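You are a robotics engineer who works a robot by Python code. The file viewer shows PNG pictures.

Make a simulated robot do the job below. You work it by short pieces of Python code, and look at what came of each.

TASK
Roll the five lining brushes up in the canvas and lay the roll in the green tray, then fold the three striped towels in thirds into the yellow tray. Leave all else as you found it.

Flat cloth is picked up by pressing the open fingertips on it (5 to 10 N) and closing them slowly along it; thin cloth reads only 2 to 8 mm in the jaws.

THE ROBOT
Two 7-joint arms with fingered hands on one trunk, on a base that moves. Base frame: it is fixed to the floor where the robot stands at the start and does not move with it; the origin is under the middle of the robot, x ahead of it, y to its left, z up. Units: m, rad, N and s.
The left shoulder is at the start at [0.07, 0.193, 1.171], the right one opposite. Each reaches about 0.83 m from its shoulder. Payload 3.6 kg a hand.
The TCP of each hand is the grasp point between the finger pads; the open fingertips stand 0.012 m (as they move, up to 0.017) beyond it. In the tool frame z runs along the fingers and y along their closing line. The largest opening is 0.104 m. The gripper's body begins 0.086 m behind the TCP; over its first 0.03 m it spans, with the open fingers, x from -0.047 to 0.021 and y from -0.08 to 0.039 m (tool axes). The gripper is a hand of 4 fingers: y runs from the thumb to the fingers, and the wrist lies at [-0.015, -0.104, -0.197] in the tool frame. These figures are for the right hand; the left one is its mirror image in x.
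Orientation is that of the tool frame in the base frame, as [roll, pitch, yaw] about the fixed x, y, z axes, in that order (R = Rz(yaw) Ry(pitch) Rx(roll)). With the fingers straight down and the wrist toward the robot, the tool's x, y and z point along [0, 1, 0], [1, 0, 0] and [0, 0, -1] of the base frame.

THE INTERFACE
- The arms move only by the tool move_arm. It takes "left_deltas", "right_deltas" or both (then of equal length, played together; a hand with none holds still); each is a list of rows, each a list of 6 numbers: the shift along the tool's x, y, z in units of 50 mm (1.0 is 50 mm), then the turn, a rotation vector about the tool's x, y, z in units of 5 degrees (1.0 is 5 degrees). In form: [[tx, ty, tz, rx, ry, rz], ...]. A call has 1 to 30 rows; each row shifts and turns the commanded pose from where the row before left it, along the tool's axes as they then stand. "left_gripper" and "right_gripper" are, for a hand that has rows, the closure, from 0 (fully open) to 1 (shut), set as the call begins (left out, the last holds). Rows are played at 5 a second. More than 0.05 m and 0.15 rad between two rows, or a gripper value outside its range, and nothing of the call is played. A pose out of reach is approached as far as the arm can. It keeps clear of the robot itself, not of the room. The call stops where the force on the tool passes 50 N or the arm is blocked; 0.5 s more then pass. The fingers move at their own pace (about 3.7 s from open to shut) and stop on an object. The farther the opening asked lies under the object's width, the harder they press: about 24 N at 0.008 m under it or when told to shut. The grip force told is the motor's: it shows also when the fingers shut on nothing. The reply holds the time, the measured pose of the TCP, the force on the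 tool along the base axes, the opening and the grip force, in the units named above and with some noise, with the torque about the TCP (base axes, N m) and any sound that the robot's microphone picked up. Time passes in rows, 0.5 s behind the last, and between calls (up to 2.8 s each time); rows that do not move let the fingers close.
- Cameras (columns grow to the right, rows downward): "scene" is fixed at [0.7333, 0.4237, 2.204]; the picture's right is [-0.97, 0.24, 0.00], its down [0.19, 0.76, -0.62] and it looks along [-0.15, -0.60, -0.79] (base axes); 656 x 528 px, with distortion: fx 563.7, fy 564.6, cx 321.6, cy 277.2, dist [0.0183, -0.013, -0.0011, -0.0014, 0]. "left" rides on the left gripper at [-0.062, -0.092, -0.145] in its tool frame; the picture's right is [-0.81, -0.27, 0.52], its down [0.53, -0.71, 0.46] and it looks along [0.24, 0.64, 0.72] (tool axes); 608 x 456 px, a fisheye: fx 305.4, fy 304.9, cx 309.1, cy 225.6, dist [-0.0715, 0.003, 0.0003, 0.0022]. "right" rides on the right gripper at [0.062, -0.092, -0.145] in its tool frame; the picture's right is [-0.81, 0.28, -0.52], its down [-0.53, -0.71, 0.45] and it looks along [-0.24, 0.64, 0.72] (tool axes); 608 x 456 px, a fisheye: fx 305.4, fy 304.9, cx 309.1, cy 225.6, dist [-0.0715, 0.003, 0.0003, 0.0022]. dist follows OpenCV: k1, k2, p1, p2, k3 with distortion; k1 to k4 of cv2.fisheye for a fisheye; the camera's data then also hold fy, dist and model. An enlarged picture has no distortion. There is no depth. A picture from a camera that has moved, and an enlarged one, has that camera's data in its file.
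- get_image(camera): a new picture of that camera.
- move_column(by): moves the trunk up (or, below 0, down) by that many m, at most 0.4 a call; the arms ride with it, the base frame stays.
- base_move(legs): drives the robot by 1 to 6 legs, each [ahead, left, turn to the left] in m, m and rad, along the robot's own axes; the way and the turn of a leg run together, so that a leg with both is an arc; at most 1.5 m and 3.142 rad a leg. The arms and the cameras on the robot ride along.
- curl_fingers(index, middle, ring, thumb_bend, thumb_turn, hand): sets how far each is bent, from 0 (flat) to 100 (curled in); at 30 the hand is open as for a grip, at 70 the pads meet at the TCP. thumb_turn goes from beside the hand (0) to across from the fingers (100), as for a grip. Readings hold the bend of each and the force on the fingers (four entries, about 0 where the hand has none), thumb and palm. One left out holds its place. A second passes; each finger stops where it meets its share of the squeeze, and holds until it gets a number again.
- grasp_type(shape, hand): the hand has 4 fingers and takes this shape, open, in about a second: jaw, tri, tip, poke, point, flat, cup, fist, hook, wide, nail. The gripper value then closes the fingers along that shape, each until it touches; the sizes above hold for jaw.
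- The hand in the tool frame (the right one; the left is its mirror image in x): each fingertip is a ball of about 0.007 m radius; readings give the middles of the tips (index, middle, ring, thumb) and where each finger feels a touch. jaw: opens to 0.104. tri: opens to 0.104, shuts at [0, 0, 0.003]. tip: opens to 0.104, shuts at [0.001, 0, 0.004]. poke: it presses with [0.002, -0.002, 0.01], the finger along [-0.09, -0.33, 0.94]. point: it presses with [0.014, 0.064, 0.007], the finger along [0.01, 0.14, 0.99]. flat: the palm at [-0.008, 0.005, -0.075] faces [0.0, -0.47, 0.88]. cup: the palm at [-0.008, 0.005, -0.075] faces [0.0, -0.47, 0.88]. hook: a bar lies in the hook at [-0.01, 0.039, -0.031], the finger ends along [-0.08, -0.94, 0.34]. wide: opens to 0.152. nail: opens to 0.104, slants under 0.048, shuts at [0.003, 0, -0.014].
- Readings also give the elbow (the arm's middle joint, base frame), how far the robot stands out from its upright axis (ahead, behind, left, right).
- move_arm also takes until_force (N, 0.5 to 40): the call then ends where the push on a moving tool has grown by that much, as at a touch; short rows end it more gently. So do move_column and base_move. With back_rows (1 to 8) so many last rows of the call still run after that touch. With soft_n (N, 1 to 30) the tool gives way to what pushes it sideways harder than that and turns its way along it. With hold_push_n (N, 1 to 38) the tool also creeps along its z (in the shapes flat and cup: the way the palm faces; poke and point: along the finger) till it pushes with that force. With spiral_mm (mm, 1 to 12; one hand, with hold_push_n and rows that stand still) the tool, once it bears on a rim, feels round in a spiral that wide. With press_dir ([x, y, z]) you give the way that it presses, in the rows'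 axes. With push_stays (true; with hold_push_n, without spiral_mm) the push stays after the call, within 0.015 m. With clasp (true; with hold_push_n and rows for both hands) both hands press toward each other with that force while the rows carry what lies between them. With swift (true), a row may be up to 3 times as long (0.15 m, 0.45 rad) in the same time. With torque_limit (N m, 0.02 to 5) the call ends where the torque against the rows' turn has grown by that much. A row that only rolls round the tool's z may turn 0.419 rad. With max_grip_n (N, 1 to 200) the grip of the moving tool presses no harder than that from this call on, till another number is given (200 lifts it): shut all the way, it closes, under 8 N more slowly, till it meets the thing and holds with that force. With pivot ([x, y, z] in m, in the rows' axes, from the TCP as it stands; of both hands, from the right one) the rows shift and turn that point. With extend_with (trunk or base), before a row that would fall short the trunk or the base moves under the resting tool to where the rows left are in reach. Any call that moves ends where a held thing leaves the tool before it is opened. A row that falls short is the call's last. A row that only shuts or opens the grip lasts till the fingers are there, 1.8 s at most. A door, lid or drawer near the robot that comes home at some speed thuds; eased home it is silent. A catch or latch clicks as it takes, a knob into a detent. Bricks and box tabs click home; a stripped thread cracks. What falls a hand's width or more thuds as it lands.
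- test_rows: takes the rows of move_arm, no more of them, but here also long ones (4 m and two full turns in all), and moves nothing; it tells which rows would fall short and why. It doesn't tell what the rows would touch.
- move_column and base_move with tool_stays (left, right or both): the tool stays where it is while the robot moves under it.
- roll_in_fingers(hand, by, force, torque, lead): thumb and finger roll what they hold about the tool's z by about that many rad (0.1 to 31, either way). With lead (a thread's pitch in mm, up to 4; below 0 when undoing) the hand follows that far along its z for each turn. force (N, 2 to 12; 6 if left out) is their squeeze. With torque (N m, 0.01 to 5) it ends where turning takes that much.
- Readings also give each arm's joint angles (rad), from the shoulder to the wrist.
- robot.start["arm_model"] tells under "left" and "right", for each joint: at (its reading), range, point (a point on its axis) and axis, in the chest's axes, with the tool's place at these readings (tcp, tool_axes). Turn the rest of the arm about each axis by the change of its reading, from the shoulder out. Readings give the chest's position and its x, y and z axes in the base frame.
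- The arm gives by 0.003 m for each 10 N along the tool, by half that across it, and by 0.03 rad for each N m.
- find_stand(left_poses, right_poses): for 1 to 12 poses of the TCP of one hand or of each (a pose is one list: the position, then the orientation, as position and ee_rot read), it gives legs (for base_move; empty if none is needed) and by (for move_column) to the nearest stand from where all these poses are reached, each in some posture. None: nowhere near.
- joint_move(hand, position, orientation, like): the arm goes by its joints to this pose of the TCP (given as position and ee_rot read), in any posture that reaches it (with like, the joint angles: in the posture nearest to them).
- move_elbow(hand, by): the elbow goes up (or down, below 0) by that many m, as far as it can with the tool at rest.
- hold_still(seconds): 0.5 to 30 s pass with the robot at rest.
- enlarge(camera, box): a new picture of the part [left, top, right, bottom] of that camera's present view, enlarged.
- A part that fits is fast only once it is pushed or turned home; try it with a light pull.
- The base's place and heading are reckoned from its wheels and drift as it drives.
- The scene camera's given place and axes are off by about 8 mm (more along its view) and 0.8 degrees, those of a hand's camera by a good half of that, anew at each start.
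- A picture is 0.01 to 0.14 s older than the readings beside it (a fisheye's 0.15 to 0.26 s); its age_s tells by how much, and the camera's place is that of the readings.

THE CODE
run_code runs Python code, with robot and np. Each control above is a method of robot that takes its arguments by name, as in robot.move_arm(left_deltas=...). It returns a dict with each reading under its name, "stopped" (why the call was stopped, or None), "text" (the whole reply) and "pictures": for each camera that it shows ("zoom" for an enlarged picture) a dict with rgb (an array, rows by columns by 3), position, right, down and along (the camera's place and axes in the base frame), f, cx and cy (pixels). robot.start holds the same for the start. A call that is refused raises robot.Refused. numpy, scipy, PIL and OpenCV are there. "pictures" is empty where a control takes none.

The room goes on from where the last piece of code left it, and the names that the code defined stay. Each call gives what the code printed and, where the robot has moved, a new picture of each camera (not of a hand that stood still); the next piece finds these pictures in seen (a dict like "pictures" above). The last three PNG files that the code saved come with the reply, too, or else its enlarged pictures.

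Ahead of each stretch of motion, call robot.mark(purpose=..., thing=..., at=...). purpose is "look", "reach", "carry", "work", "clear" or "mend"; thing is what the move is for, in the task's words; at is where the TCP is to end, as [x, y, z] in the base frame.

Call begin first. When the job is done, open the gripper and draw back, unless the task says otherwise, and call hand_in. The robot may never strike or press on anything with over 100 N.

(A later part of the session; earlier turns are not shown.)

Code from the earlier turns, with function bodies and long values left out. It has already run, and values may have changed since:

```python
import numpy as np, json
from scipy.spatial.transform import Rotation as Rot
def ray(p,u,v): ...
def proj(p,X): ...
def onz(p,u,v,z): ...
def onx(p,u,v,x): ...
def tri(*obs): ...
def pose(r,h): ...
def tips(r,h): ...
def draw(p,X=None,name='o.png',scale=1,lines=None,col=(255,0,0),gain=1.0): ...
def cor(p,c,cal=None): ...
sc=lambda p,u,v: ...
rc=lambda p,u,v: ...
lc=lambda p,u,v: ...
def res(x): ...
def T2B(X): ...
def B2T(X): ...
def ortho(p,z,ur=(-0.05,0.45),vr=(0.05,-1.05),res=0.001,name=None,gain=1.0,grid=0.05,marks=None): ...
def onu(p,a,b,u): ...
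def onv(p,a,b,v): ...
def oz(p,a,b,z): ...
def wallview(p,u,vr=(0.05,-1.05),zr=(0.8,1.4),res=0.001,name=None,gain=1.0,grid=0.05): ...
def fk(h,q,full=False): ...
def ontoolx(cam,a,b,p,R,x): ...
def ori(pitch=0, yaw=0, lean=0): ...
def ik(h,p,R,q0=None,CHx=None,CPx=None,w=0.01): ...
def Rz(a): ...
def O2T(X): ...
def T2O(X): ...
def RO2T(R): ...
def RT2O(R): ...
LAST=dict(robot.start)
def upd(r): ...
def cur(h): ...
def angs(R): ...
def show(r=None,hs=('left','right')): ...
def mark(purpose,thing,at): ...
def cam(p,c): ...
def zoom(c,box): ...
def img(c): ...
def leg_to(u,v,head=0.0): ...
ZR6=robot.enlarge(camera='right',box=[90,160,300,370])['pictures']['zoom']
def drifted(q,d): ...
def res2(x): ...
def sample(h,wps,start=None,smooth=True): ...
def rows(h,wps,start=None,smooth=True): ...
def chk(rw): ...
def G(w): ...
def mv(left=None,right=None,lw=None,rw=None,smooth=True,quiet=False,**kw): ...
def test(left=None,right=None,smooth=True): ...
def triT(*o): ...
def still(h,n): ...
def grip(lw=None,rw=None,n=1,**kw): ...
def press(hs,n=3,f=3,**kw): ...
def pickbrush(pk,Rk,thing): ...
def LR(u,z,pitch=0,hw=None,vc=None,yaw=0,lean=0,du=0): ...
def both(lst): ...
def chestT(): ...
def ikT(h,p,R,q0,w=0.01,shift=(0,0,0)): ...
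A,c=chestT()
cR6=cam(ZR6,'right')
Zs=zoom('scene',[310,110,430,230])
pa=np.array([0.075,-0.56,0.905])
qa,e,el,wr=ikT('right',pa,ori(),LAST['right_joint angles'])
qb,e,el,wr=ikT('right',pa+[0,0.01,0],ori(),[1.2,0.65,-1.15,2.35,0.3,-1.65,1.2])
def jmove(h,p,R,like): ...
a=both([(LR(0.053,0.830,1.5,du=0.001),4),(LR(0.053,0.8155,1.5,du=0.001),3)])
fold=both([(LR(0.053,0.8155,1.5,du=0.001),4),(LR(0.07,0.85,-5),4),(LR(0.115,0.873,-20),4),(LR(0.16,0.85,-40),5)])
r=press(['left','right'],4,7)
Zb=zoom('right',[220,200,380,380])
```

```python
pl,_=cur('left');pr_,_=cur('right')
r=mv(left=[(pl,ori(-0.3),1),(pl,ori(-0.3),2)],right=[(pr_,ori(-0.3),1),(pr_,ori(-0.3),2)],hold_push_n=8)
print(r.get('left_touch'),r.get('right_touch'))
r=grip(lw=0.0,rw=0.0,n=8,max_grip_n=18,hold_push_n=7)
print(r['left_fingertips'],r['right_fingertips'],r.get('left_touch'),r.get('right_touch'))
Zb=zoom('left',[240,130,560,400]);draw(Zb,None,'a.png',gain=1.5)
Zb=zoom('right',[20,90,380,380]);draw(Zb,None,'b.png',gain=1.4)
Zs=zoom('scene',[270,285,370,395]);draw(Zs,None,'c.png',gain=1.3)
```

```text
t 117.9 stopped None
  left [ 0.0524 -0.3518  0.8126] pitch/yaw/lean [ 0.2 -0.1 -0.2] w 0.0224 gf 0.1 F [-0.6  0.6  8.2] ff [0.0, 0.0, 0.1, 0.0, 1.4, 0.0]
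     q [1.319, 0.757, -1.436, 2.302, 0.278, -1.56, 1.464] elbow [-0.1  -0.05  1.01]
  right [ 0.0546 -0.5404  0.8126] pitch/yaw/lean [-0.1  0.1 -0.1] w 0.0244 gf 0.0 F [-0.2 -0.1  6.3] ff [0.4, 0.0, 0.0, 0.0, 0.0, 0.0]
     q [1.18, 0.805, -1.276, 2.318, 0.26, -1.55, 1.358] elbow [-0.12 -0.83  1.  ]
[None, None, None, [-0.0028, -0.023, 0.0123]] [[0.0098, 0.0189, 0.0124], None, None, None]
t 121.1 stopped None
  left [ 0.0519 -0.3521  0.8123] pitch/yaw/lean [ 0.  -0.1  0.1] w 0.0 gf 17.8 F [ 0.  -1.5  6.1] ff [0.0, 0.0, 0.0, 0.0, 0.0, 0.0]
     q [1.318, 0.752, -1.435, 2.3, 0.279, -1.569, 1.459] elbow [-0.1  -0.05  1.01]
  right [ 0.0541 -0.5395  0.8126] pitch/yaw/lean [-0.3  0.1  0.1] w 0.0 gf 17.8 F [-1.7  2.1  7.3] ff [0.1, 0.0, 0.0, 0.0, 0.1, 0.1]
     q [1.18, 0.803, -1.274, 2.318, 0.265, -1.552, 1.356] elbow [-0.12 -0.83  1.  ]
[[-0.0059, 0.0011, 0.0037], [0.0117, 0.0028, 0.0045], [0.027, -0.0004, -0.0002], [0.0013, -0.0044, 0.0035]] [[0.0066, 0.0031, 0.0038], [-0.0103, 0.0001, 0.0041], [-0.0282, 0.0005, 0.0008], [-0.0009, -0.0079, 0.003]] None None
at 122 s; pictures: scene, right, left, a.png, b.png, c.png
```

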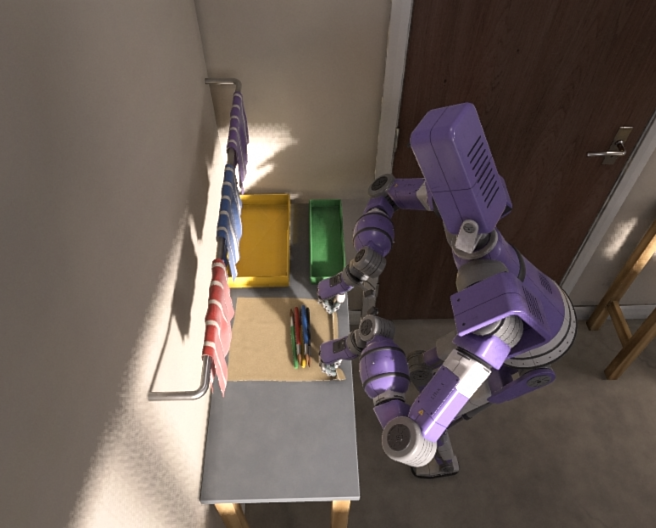

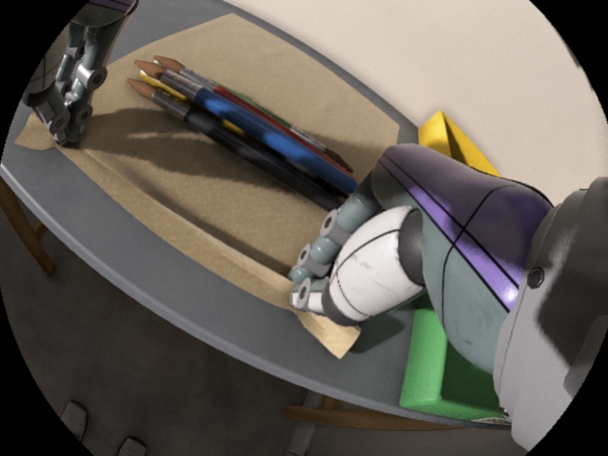

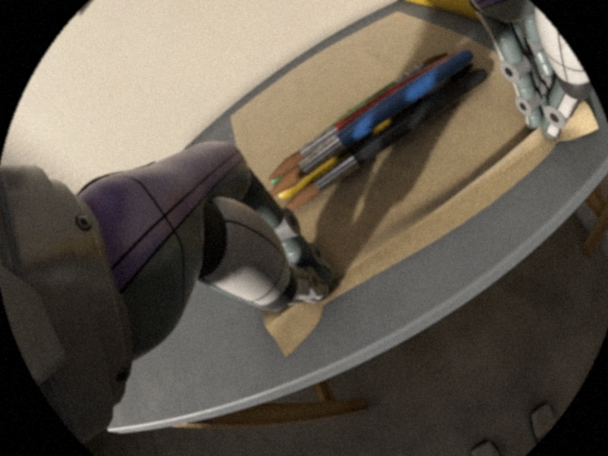

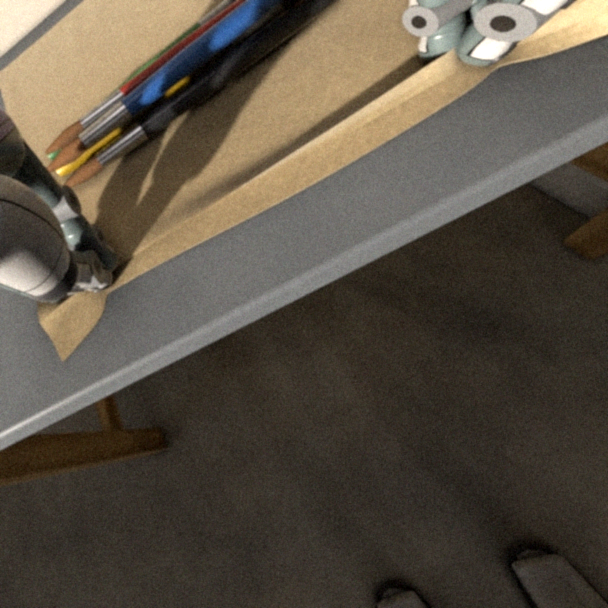

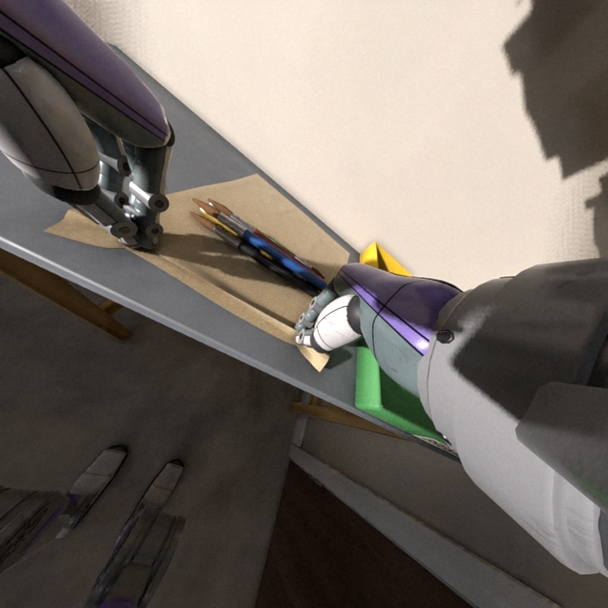

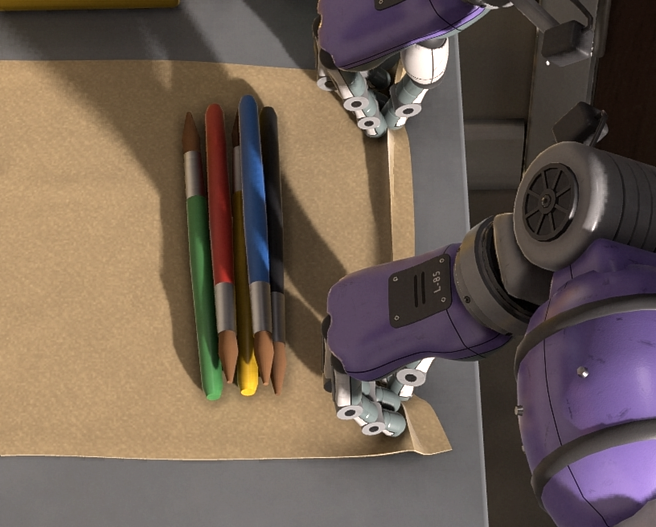

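```python
def PB(u,z,pitch,off=0.011,**k):
    a=np.radians(pitch);return LR(u-off*np.sin(a),z+off*np.cos(a),pitch,**k)
mark('work','canvas',LR(0.165,0.845)[0][0])
a=both([(PB(0.057,0.818,-2,du=0.001),2),(PB(0.070,0.840,-8,du=0.001),2),(PB(0.092,0.856,-15,du=0.001),2),(PB(0.120,0.860,-22,du=0.001),2)])
r=mv(**a)
def look3(gl=1.5,gr=1.4,box=(270,285,370,395)):
    global Zl,Zr,Zs
    Zl=zoom('left',[220,60,520,330]);draw(Zl,None,'a.png',gain=gl)
    Zr=zoom('right',[90,60,390,330]);draw(Zr,None,'b.png',gain=gr)
    Zs=zoom('scene',list(box));draw(Zs,None,'c.png',gain=1.3)
look3()
```

```text
t 124.1 stopped None
  left [ 0.1238 -0.3504  0.8677] pitch/yaw/lean [-22.1   0.1  -0.1] w 0.0 gf 17.9 F [ 1.2 -2.3  0.3] ff [0.0, 0.0, 0.0, 0.1, 0.0, 0.0]
     q [1.56, 0.613, -1.21, 1.864, 0.965, -1.623, 1.117] elbow [-0.04 -0.09  1.05]
  right [ 0.1256 -0.5417  0.8677] pitch/yaw/lean [-21.9  -0.   -0.1] w 0.0 gf 18.1 F [-0.4  2.4  0.5] ff [0.0, 0.0, 0.1, 0.1, 0.0, 0.1]
     q [1.449, 0.632, -1.061, 1.885, 0.906, -1.688, 1.037] elbow [-0.05 -0.79  1.03]
at 125 s; pictures: scene, right, left, a.png, b.png, c.png
```

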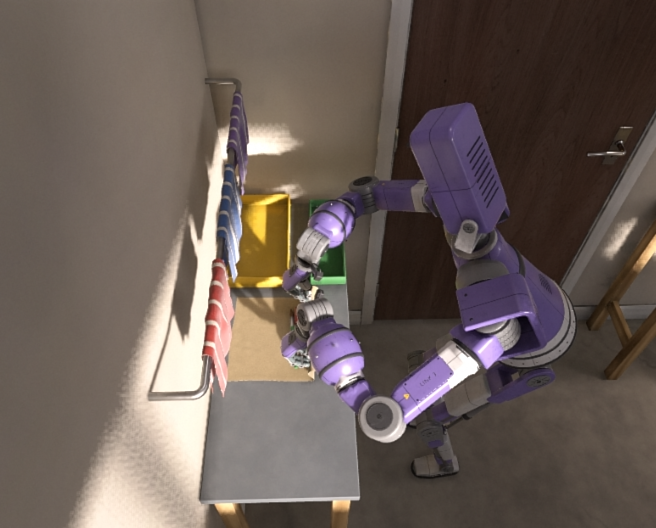

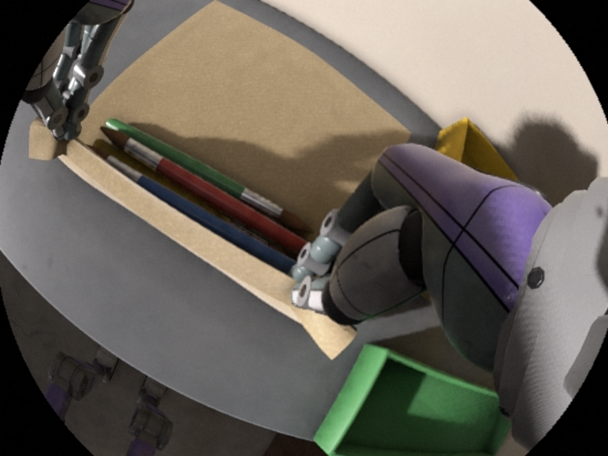

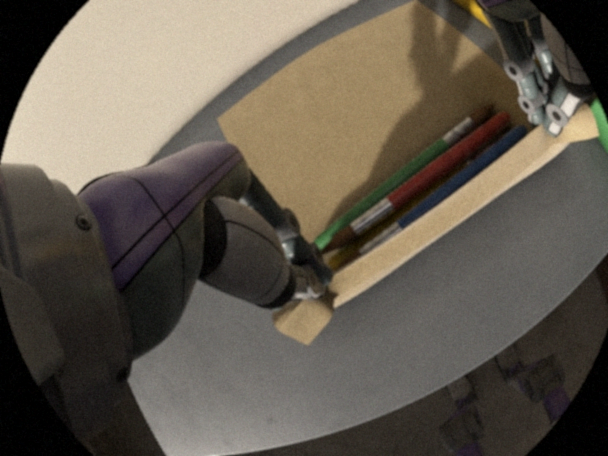

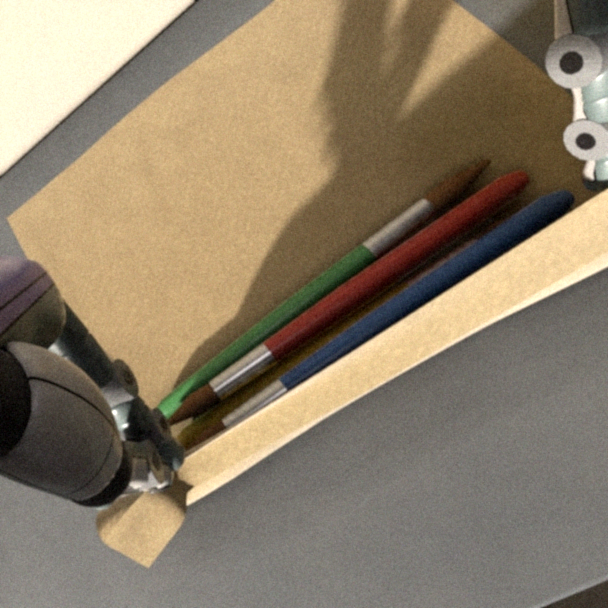

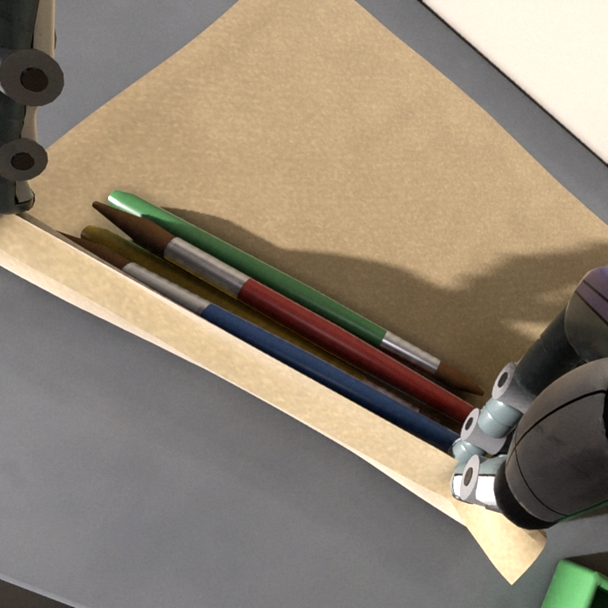

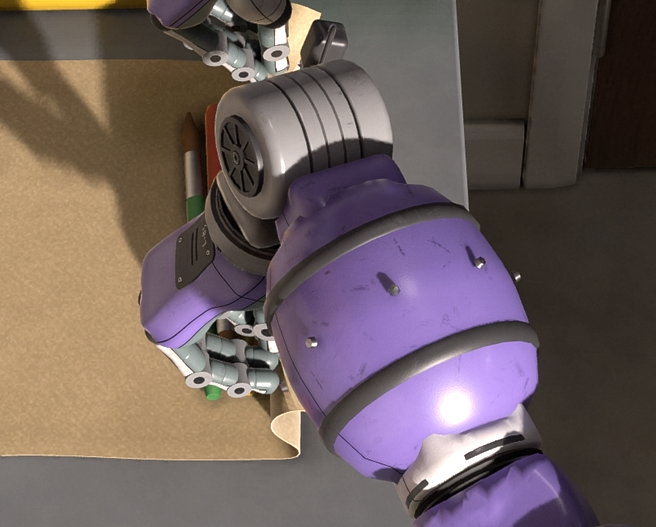

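```python
a=both([(PB(0.142,0.852,-29,hw=0.0945),2),(PB(0.157,0.840,-35,hw=0.0945),2),(PB(0.165,0.832,-38,hw=0.0945),2)])
r=mv(**a)
look3()
```

```text
t 126.6 stopped None
  left [ 0.1712 -0.3507  0.84  ] pitch/yaw/lean [-38.1   0.1  -0.1] w 0.0 gf 18.3 F [1.5 1.2 0.5] ff [0.1, 0.1, 0.0, 0.0, 0.1, 0.0]
     q [1.618, 0.393, -1.203, 1.278, 1.147, -1.637, 0.792] elbow [-0.01 -0.15  1.06]
  right [ 0.1714 -0.5408  0.8403] pitch/yaw/lean [-37.8   0.   -0.1] w 0.0 gf 18.1 F [-0.3 -0.1  0.3] ff [0.0, 0.0, 0.0, 0.0, 0.1, 0.0]
     q [1.55, 0.426, -1.087, 1.314, 1.07, -1.693, 0.754] elbow [-0.02 -0.73  1.04]
at 127 s; pictures: scene, right, left, a.png, b.png, c.png
```

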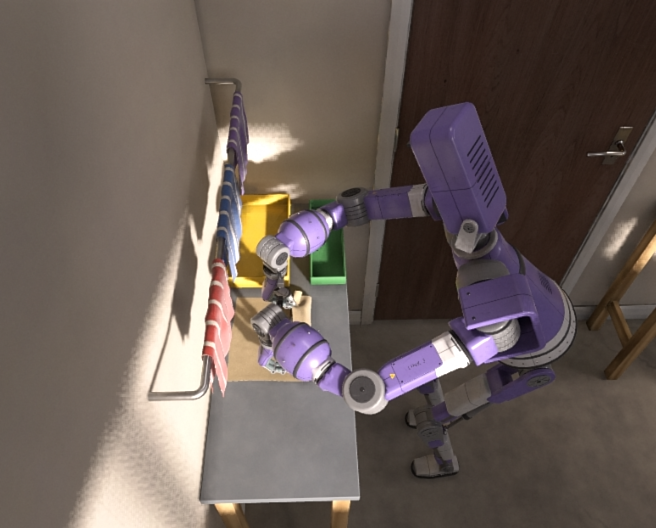

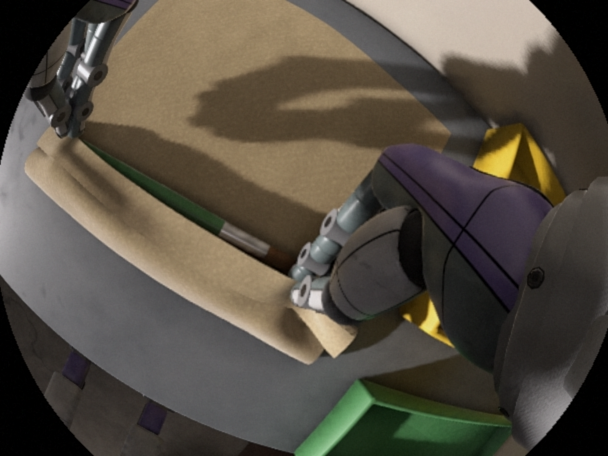

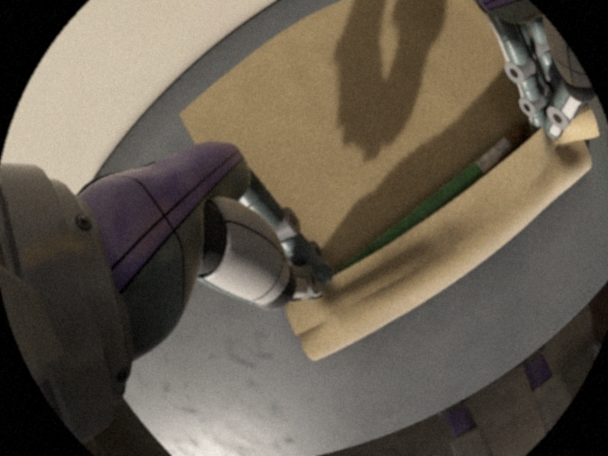

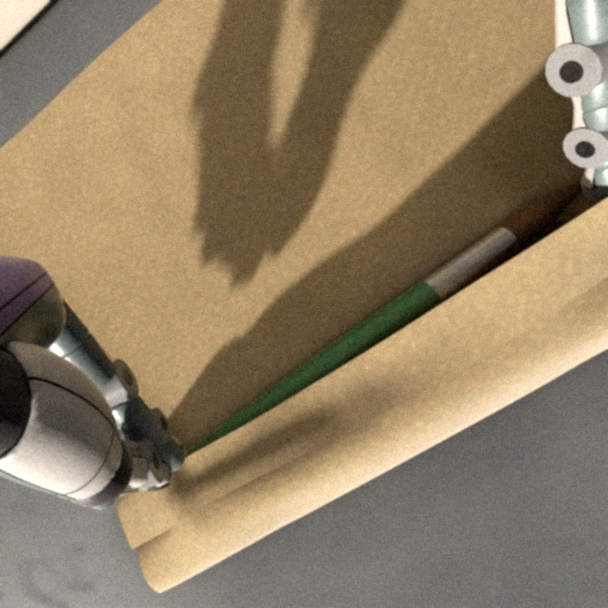

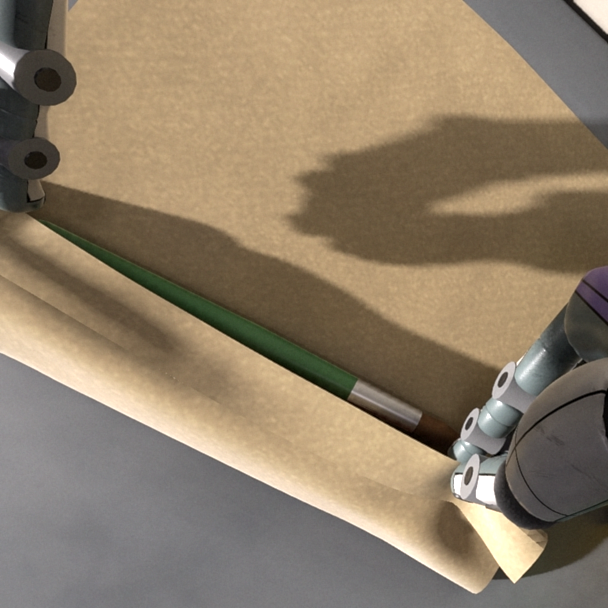

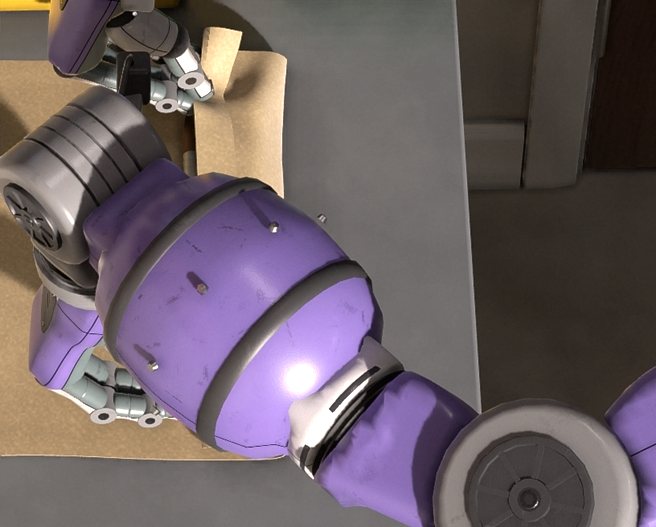

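```python
mark('clear','canvas',LR(0.225,0.87)[0][0])
r=grip(lw=0.022,rw=0.022)
print(r['left_fingertips'],r['right_fingertips'])
a=both([(LR(0.188,0.846,-36),2),(LR(0.212,0.858,-28),2),(LR(0.235,0.87,-18),3)])
r=mv(**a)
Zl=zoom('left',[220,120,560,440]);draw(Zl,None,'a.png',gain=1.5)
Zr=zoom('right',[50,120,390,440]);draw(Zr,None,'b.png',gain=1.4)
Zs=zoom('scene',[250,285,350,395]);draw(Zs,None,'c.png',gain=1.3)
```

```text
t 128.1 stopped None
  left [ 0.1712 -0.3505  0.8399] pitch/yaw/lean [-38.    0.1  -0.1] w 0.02 gf 0.2 F [1.6 1.1 0.5] ff [0.1, 0.0, 0.0, 0.0, 0.1, 0.0]
     q [1.618, 0.394, -1.203, 1.279, 1.145, -1.637, 0.794] elbow [-0.01 -0.15  1.06]
  right [ 0.1713 -0.5411  0.8404] pitch/yaw/lean [-37.8   0.   -0.1] w 0.0232 gf 0.0 F [-0.4  0.2  0.4] ff [0.1, 0.0, 0.0, 0.0, 0.1, 0.0]
     q [1.55, 0.426, -1.087, 1.316, 1.07, -1.693, 0.756] elbow [-0.02 -0.73  1.04]
[[-0.0057, 0.0186, 0.0036], [0.0115, 0.0189, 0.0044], [0.0282, 0.0176, 0.0002], [0.0006, -0.0187, 0.0032]] [[0.0061, 0.0181, 0.0037], [-0.011, 0.0185, 0.0045], [-0.0265, 0.0179, -0.0001], [0.0, -0.0186, 0.0034]]
t 129.9 stopped None
  left [ 0.2355 -0.352   0.8704] pitch/yaw/lean [-18.    0.1   0. ] w 0.0196 gf 0.0 F [0.8 0.9 0.1] ff [0.1, 0.1, 0.0, 0.1, 0.0, 0.0]
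     q [1.672, 0.44, -1.223, 1.393, 0.944, -1.459, 0.869] elbow [-0.01 -0.13  1.07]
  right [ 0.2353 -0.5413  0.8697] pitch/yaw/lean [-18.3   0.1   0. ] w 0.0236 gf 0.0 F [ 0.1 -0.4  0.1] ff [0.1, 0.0, 0.0, 0.0, 0.0, 0.0]
     q [1.581, 0.466, -1.079, 1.419, 0.873, -1.52, 0.798] elbow [-0.02 -0.75  1.05]
at 130 s; pictures: scene, right, left, a.png, b.png, c.png
```

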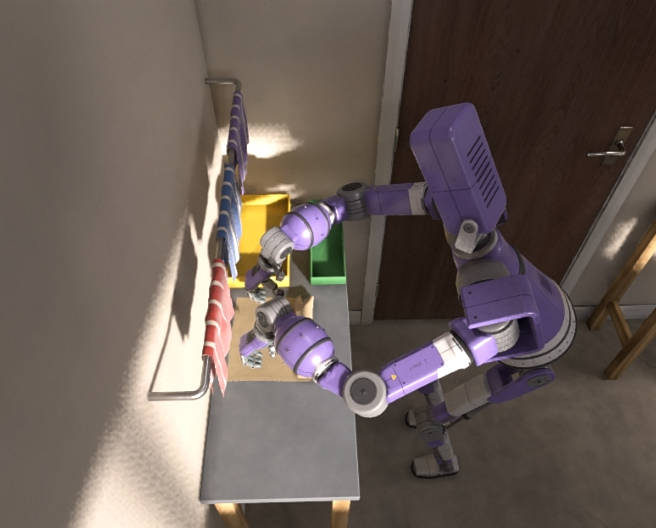

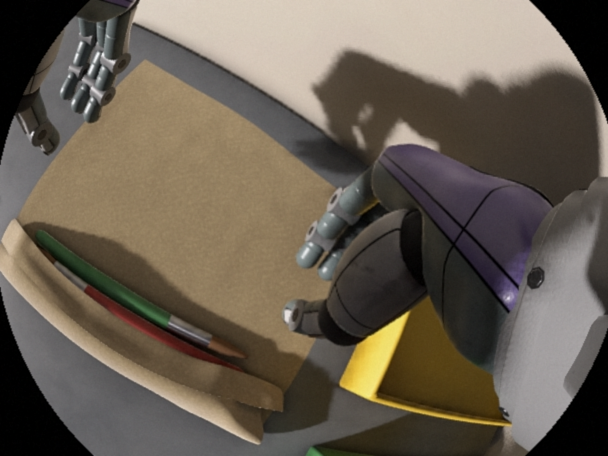

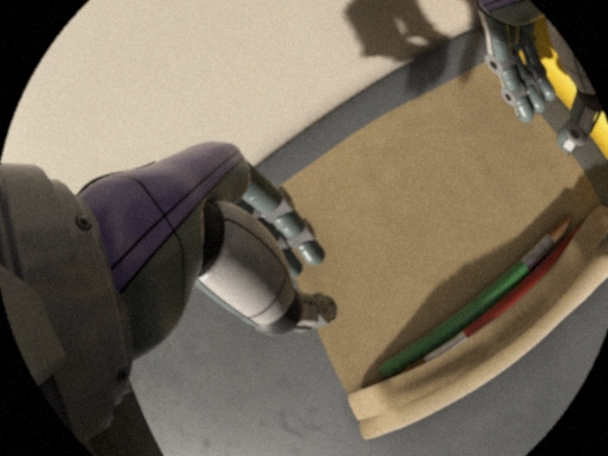

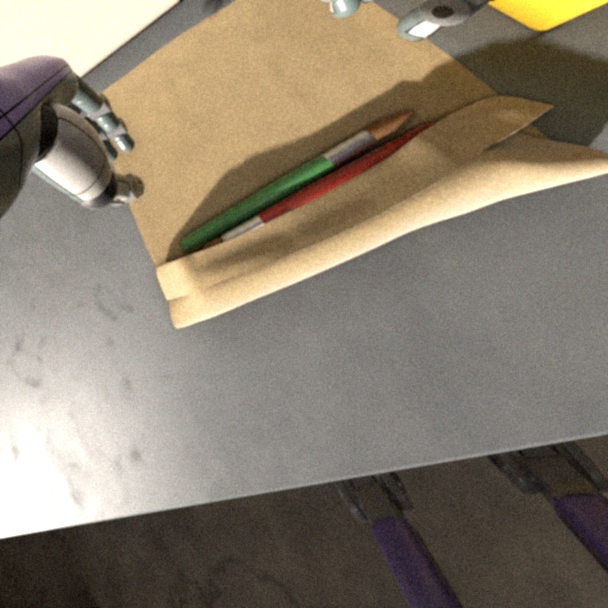

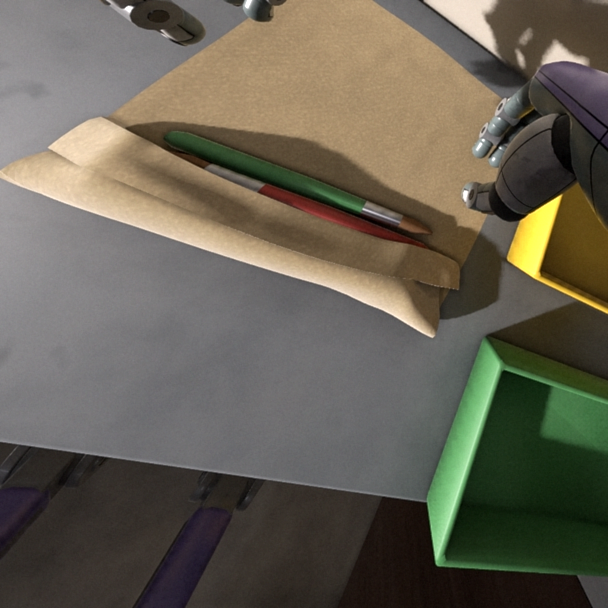

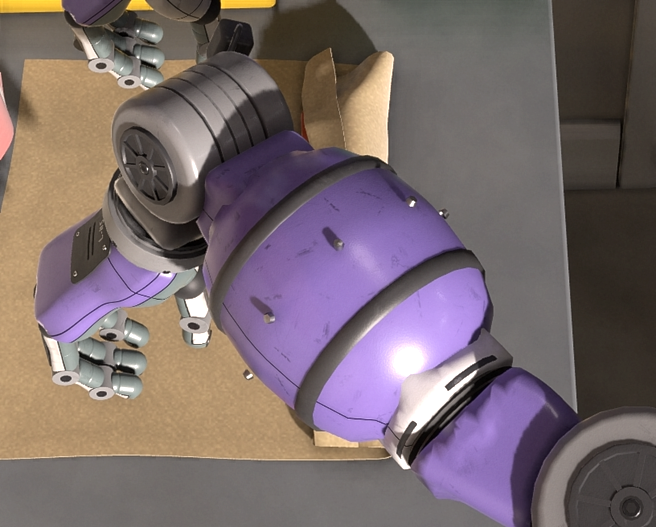

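```python
Zr1=zoom('right',[190,320,310,450]);draw(Zr1,None,'a.png',gain=1.5)
Zl1=zoom('left',[320,330,440,450]);draw(Zl1,None,'b.png',gain=1.2)
Zr2=zoom('right',[0,200,90,310]);draw(Zr2,None,'c.png',gain=1.4)
print('crest R',triT((Zl,500,97),(Zr,458,262)),'hem corner R',triT((Zl,552,106),(Zr,459,290),(Zs,331,48)))
print('rear R',triT((Zr,437,335),(Zs,391,52)))
print('crest L',triT((Zl,157,266),(Zr,102,118)),'hem L',triT((Zl,168,299),(Zr,49,149)),'rear L',triT((Zl,176,328),(Zr,0,176)))
print('green end',triT((Zl,184,245),(Zr,167,138)),'green tip',triT((Zl,413,113),(Zr,429,234)))
print('far corners',oz(Zs,24,60,0.802),oz(img('right'),146,61,0.802))
```

```text
crest R (array([ 0.162 , -0.5781,  0.8171]), [0.0012, 0.0012]) hem corner R (array([ 0.1441, -0.5907,  0.815 ]), [0.0012, 0.0007, 0.0011])
rear R (array([ 0.1058, -0.5917,  0.8071]), [0.0007, 0.0007])
crest L (array([ 0.152 , -0.3172,  0.8116]), [0.0009, 0.0009]) hem L (array([ 0.1268, -0.3139,  0.8118]), [0.0005, 0.0005]) rear L (array([ 0.1062, -0.3091,  0.8101]), [0.0, 0.0])
green end (array([ 0.1574, -0.3489,  0.8113]), [0.0015, 0.0015]) green tip (array([ 0.1732, -0.5429,  0.8124]), [0.0004, 0.0004])
far corners [ 0.3397 -0.5945  0.802 ] [ 0.3462 -0.3165  0.802 ]
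at 130 s; pictures: a.png, b.png, c.png
```

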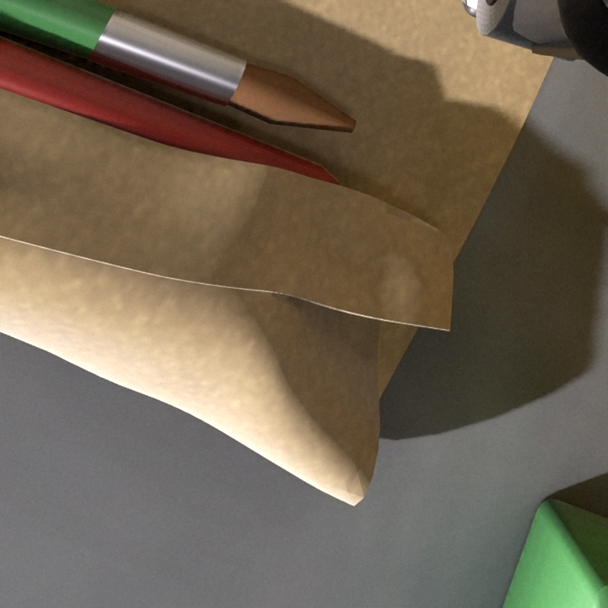

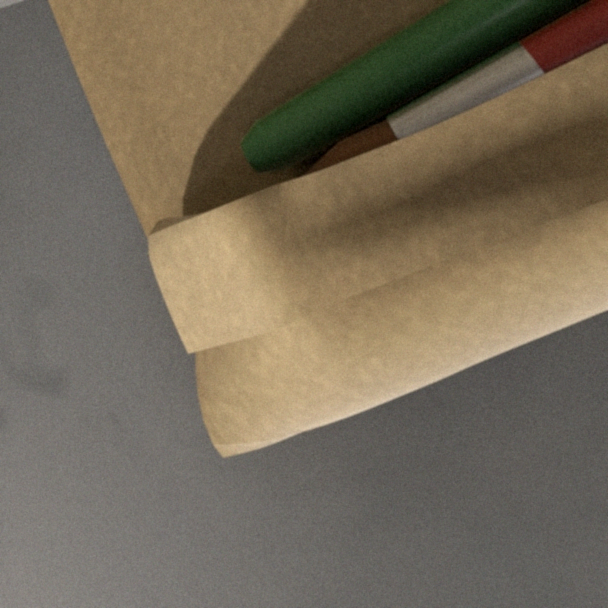

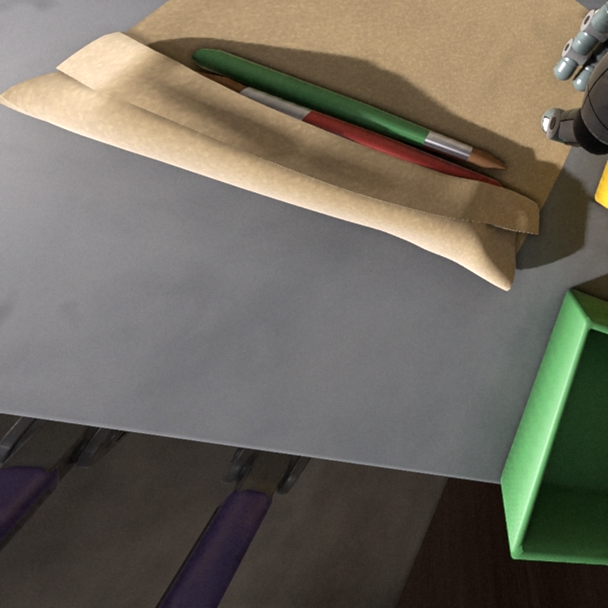

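```python
Lw=[(np.array([0.19,-0.40,0.885]),ori(-8,1),4),(np.array([0.143,-0.455,0.868]),ori(2,2),5),(np.array([0.141,-0.455,0.84]),ori(2,2),2)]
Rw=[(np.array([0.22,-0.595,0.89]),ori(-10),4),(np.array([0.19,-0.635,0.89]),ori(0),5),(np.array([0.19,-0.635,0.89]),ori(0),2)]
t=test(left=Lw,right=Rw)
mark('work','canvas and brushes',[0.1355,-0.455,0.8155])
r=mv(left=Lw,right=Rw,lw=0.078)
print(O2T(tips(LAST,'left')))
Zl=zoom('left',[170,130,520,420]);draw(Zl,None,'a.png',gain=1.5)
Zr=zoom('right',[20,90,260,330]);draw(Zr,None,'b.png',gain=1.4)
ortho(Zl,0.812,ur=(0.06,0.24),vr=(-0.30,-0.62),res=0.0004,name='c.png',gain=1.5,grid=0.02,marks=O2T(tips(LAST,'left')));
```

```text
L (11, 0.019, 0.044)
R (11, 0.0173, 0.036)
every row is in reach
left fingertips at the last pose, as now bent (base frame): [[0.614, -0.445, 0.836], [0.617, -0.428, 0.836], [0.62, -0.411, 0.84], [0.578, -0.432, 0.836]]
right fingertips at the last pose, as now bent (base frame): [[0.626, -0.62, 0.886], [0.622, -0.637, 0.886], [0.619, -0.653, 0.89], [0.588, -0.618, 0.887]]
t 132.5 stopped None
  left [ 0.1403 -0.4544  0.839 ] pitch/yaw/lean [2.2 2.  0.2] w 0.0756 gf 0.1 F [ 0.1  0.1 -0.3] ff [0.1, 0.0, 0.0, 0.0, 0.1, 0.1]
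     q [1.508, 0.363, -1.435, 1.901, 0.382, -1.607, 1.459] elbow [-0.03 -0.16  1.02]
  right [ 0.1896 -0.6345  0.8905] pitch/yaw/lean [ 0.1  0.1 -0.1] w 0.0236 gf 0.0 F [-0.3  0.1  0.1] ff [0.0, 0.0, 0.0, 0.0, 0.0, 0.1]
     q [1.386, 0.922, -1.014, 1.983, 0.691, -1.33, 0.955] elbow [-0.11 -0.86  1.06]
[[ 0.1868 -0.4597  0.8372]
 [ 0.1851 -0.4415  0.8375]
 [ 0.1867 -0.4249  0.8402]
 [ 0.0939 -0.4561  0.8343]]
at 133 s; pictures: scene, right, left, a.png, b.png, c.png
```

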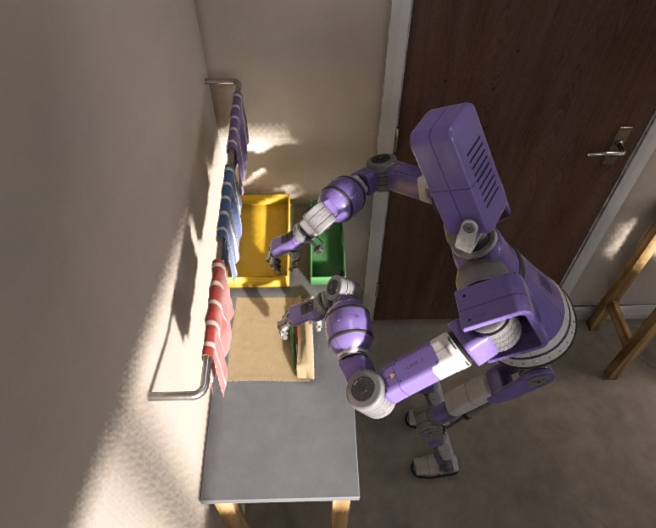

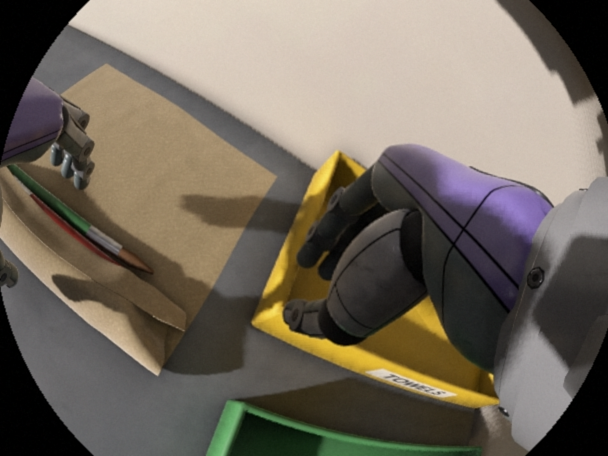

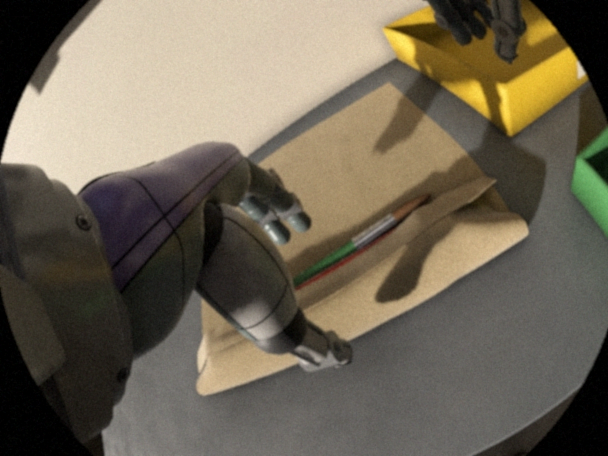

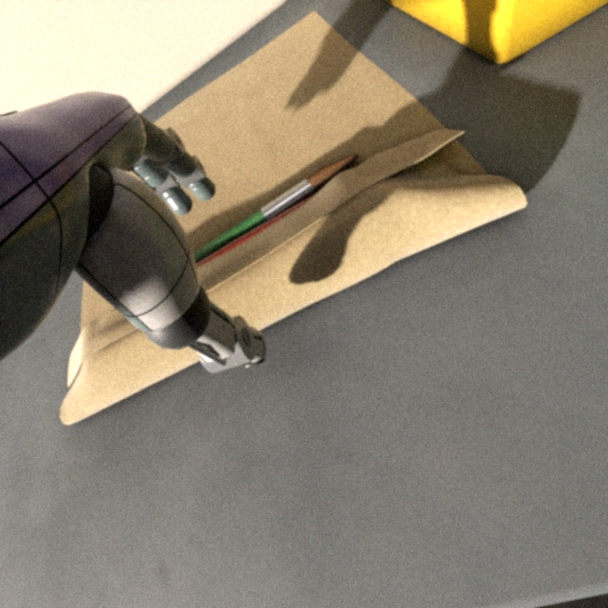

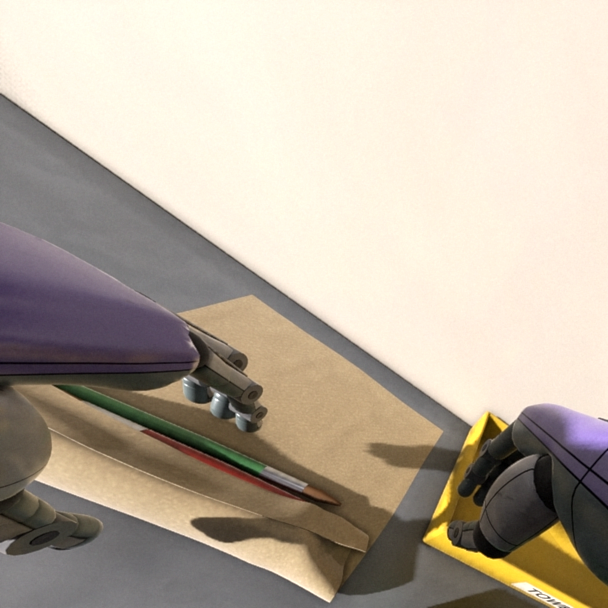

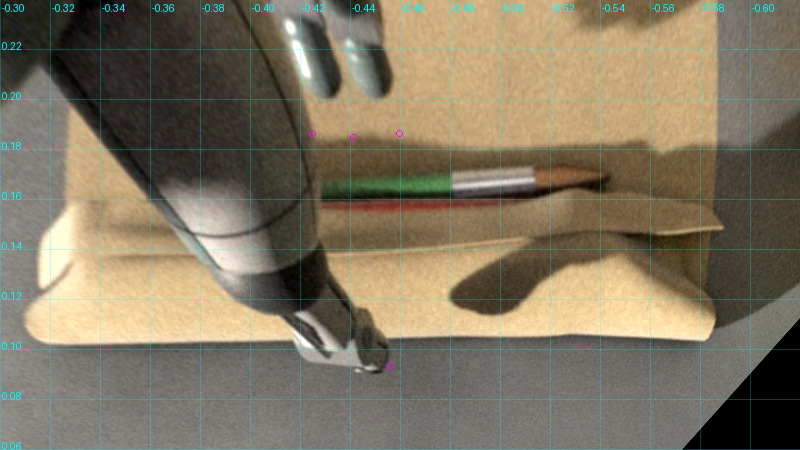

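```python
Rg=ori(2,2)
r=mv(left=[(np.array([0.1385,-0.455,0.8155]),Rg,3)],quiet=True)
r=mv(left=[(np.array([0.138,-0.455,0.8155]),Rg,8)],lw=0.043,max_grip_n=8)
print(r['left_fingertips'],r.get('left_touch'))
Zl=zoom('left',[170,130,520,420]);
Zr=zoom('right',[0,150,220,390]);draw(Zr,None,'b.png',gain=1.4)
ortho(Zl,0.812,ur=(0.06,0.24),vr=(-0.30,-0.62),res=0.0004,name='a.png',gain=1.5,grid=0.02,marks=O2T(tips(LAST,'left')));
Zs=zoom('scene',[260,285,350,395]);draw(Zs,None,'c.png',gain=1.3)
```

```text
t 136.5 stopped None
  left [ 0.1373 -0.4549  0.8152] pitch/yaw/lean [ 1.9  2.  -0.1] w 0.044 gf 0.2 F [ 1.2 -0.2  1.1] ff [1.3, 0.4, 0.0, 0.0, 0.0, 0.0]
     q [1.484, 0.365, -1.47, 1.873, 0.351, -1.559, 1.484] elbow [-0.03 -0.16  1.01]
[[-0.006, 0.0283, 0.0045], [0.0104, 0.0281, 0.004], [0.0273, 0.0284, 0.0001], [0.0006, -0.0302, 0.002]] [[-0.0054, 0.0219, 0.0063], [0.011, 0.0227, 0.0068], None, None]
at 137 s; pictures: scene, left, b.png, a.png, c.png
```

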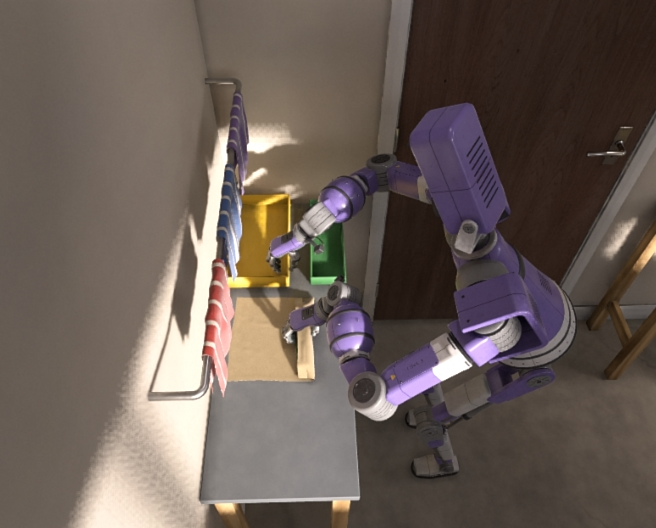

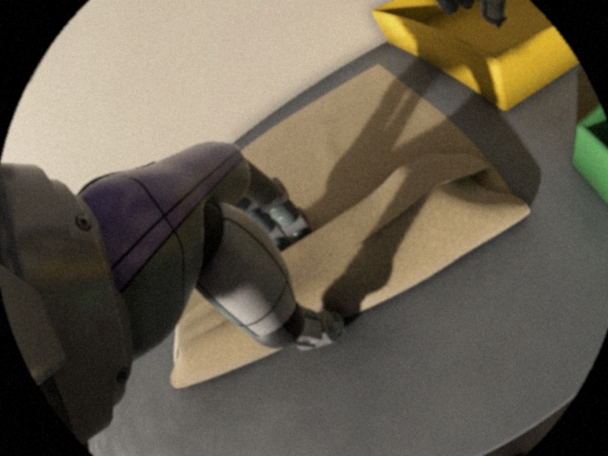

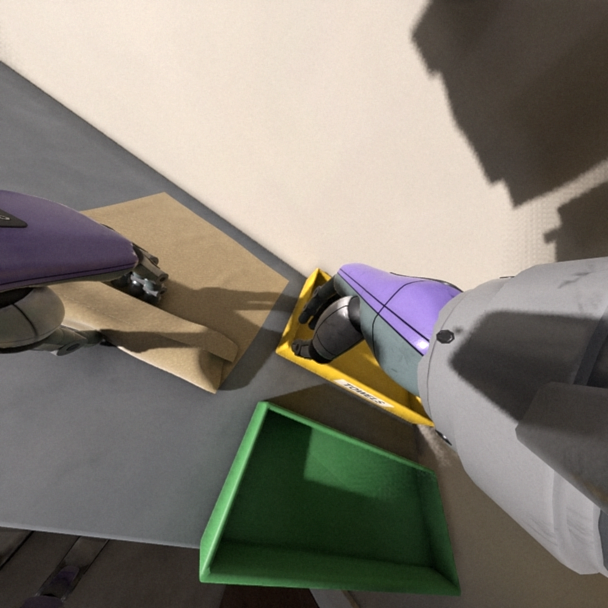

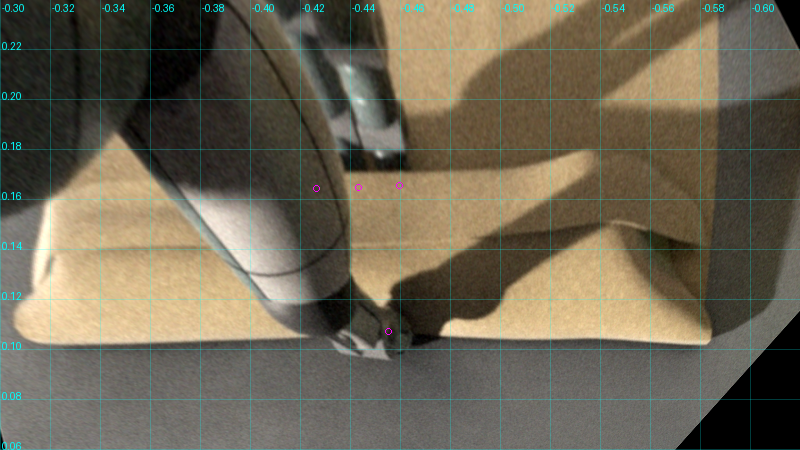

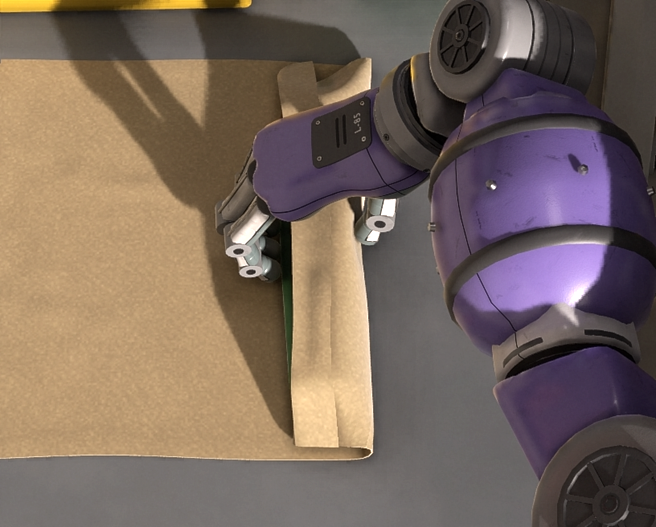

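```python
mark('clear','canvas and brushes',[0.145,-0.455,0.86])
r=grip(lw=0.062,max_grip_n=18)
r=mv(left=[(np.array([0.139,-0.455,0.858]),Rg,3)],quiet=True)
VC=-0.455
l,r_=LR(0.316,0.830,0,du=-0.002)
Lw=[(np.array([0.24,-0.39,0.872]),ori(),5),(*l,5)]
Rw=[(np.array([0.26,-0.565,0.88]),ori(),5),(*r_,5)]
mark('reach','canvas',l[0])
t=test(left=Lw,right=Rw)
r=mv(left=Lw,right=Rw,lw=0.024,rw=0.024)
Zl=zoom('left',[200,130,560,440]);ortho(Zl,0.802,ur=(0.08,0.40),vr=(-0.26,-0.64),res=0.0006,name='a.png',gain=1.5,grid=0.02,marks=O2T(tips(LAST,'left')));
Zr=zoom('right',[60,130,420,440]);ortho(Zr,0.802,ur=(0.08,0.40),vr=(-0.26,-0.64),res=0.0006,name='b.png',gain=1.5,grid=0.02,marks=O2T(tips(LAST,'right')));
Zs=zoom('scene',[250,285,350,395]);draw(Zs,None,'c.png',gain=1.3)
```

```text
t 137.3 stopped None
  left [ 0.137  -0.4548  0.8145] pitch/yaw/lean [ 1.8  2.  -0.1] w 0.0628 gf 0.1 F [ 0.1  0.1 -0.1] ff [0.1, 0.0, 0.1, 0.1, 0.0, 0.0]
     q [1.482, 0.365, -1.471, 1.873, 0.351, -1.559, 1.484] elbow [-0.03 -0.16  1.01]
L (10, 0.0279, 0.009)
R (10, 0.0243, 0.001)
every row is in reach
left fingertips at the last pose, as now bent (base frame): [[0.826, -0.395, 0.826], [0.83, -0.379, 0.826], [0.834, -0.363, 0.83], [0.752, -0.373, 0.827]]
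right fingertips at the last pose, as now bent (base frame): [[0.765, -0.565, 0.826], [0.762, -0.581, 0.826], [0.758, -0.597, 0.83], [0.728, -0.563, 0.827]]
t 140.8 stopped None
  left [ 0.3183 -0.3602  0.8304] pitch/yaw/lean [-0.2 -0.   0.1] w 0.024 gf 0.0 F [ 0.1  0.  -0.2] ff [0.0, 0.0, 0.1, 0.0, 0.0, 0.1]
     q [1.628, 0.356, -1.306, 1.192, 0.661, -1.089, 0.923] elbow [-0.01 -0.16  1.05]
  right [ 0.3148 -0.5508  0.8297] pitch/yaw/lean [-0.2 -0.3 -0.1] w 0.0248 gf 0.1 F [-0.4 -0.4  0.2] ff [0.0, 0.0, 0.1, 0.0, 0.0, 0.0]
     q [1.51, 0.428, -1.105, 1.265, 0.586, -1.141, 0.812] elbow [-0.02 -0.73  1.03]
at 141 s; pictures: scene, right, left, a.png, b.png, c.png
```

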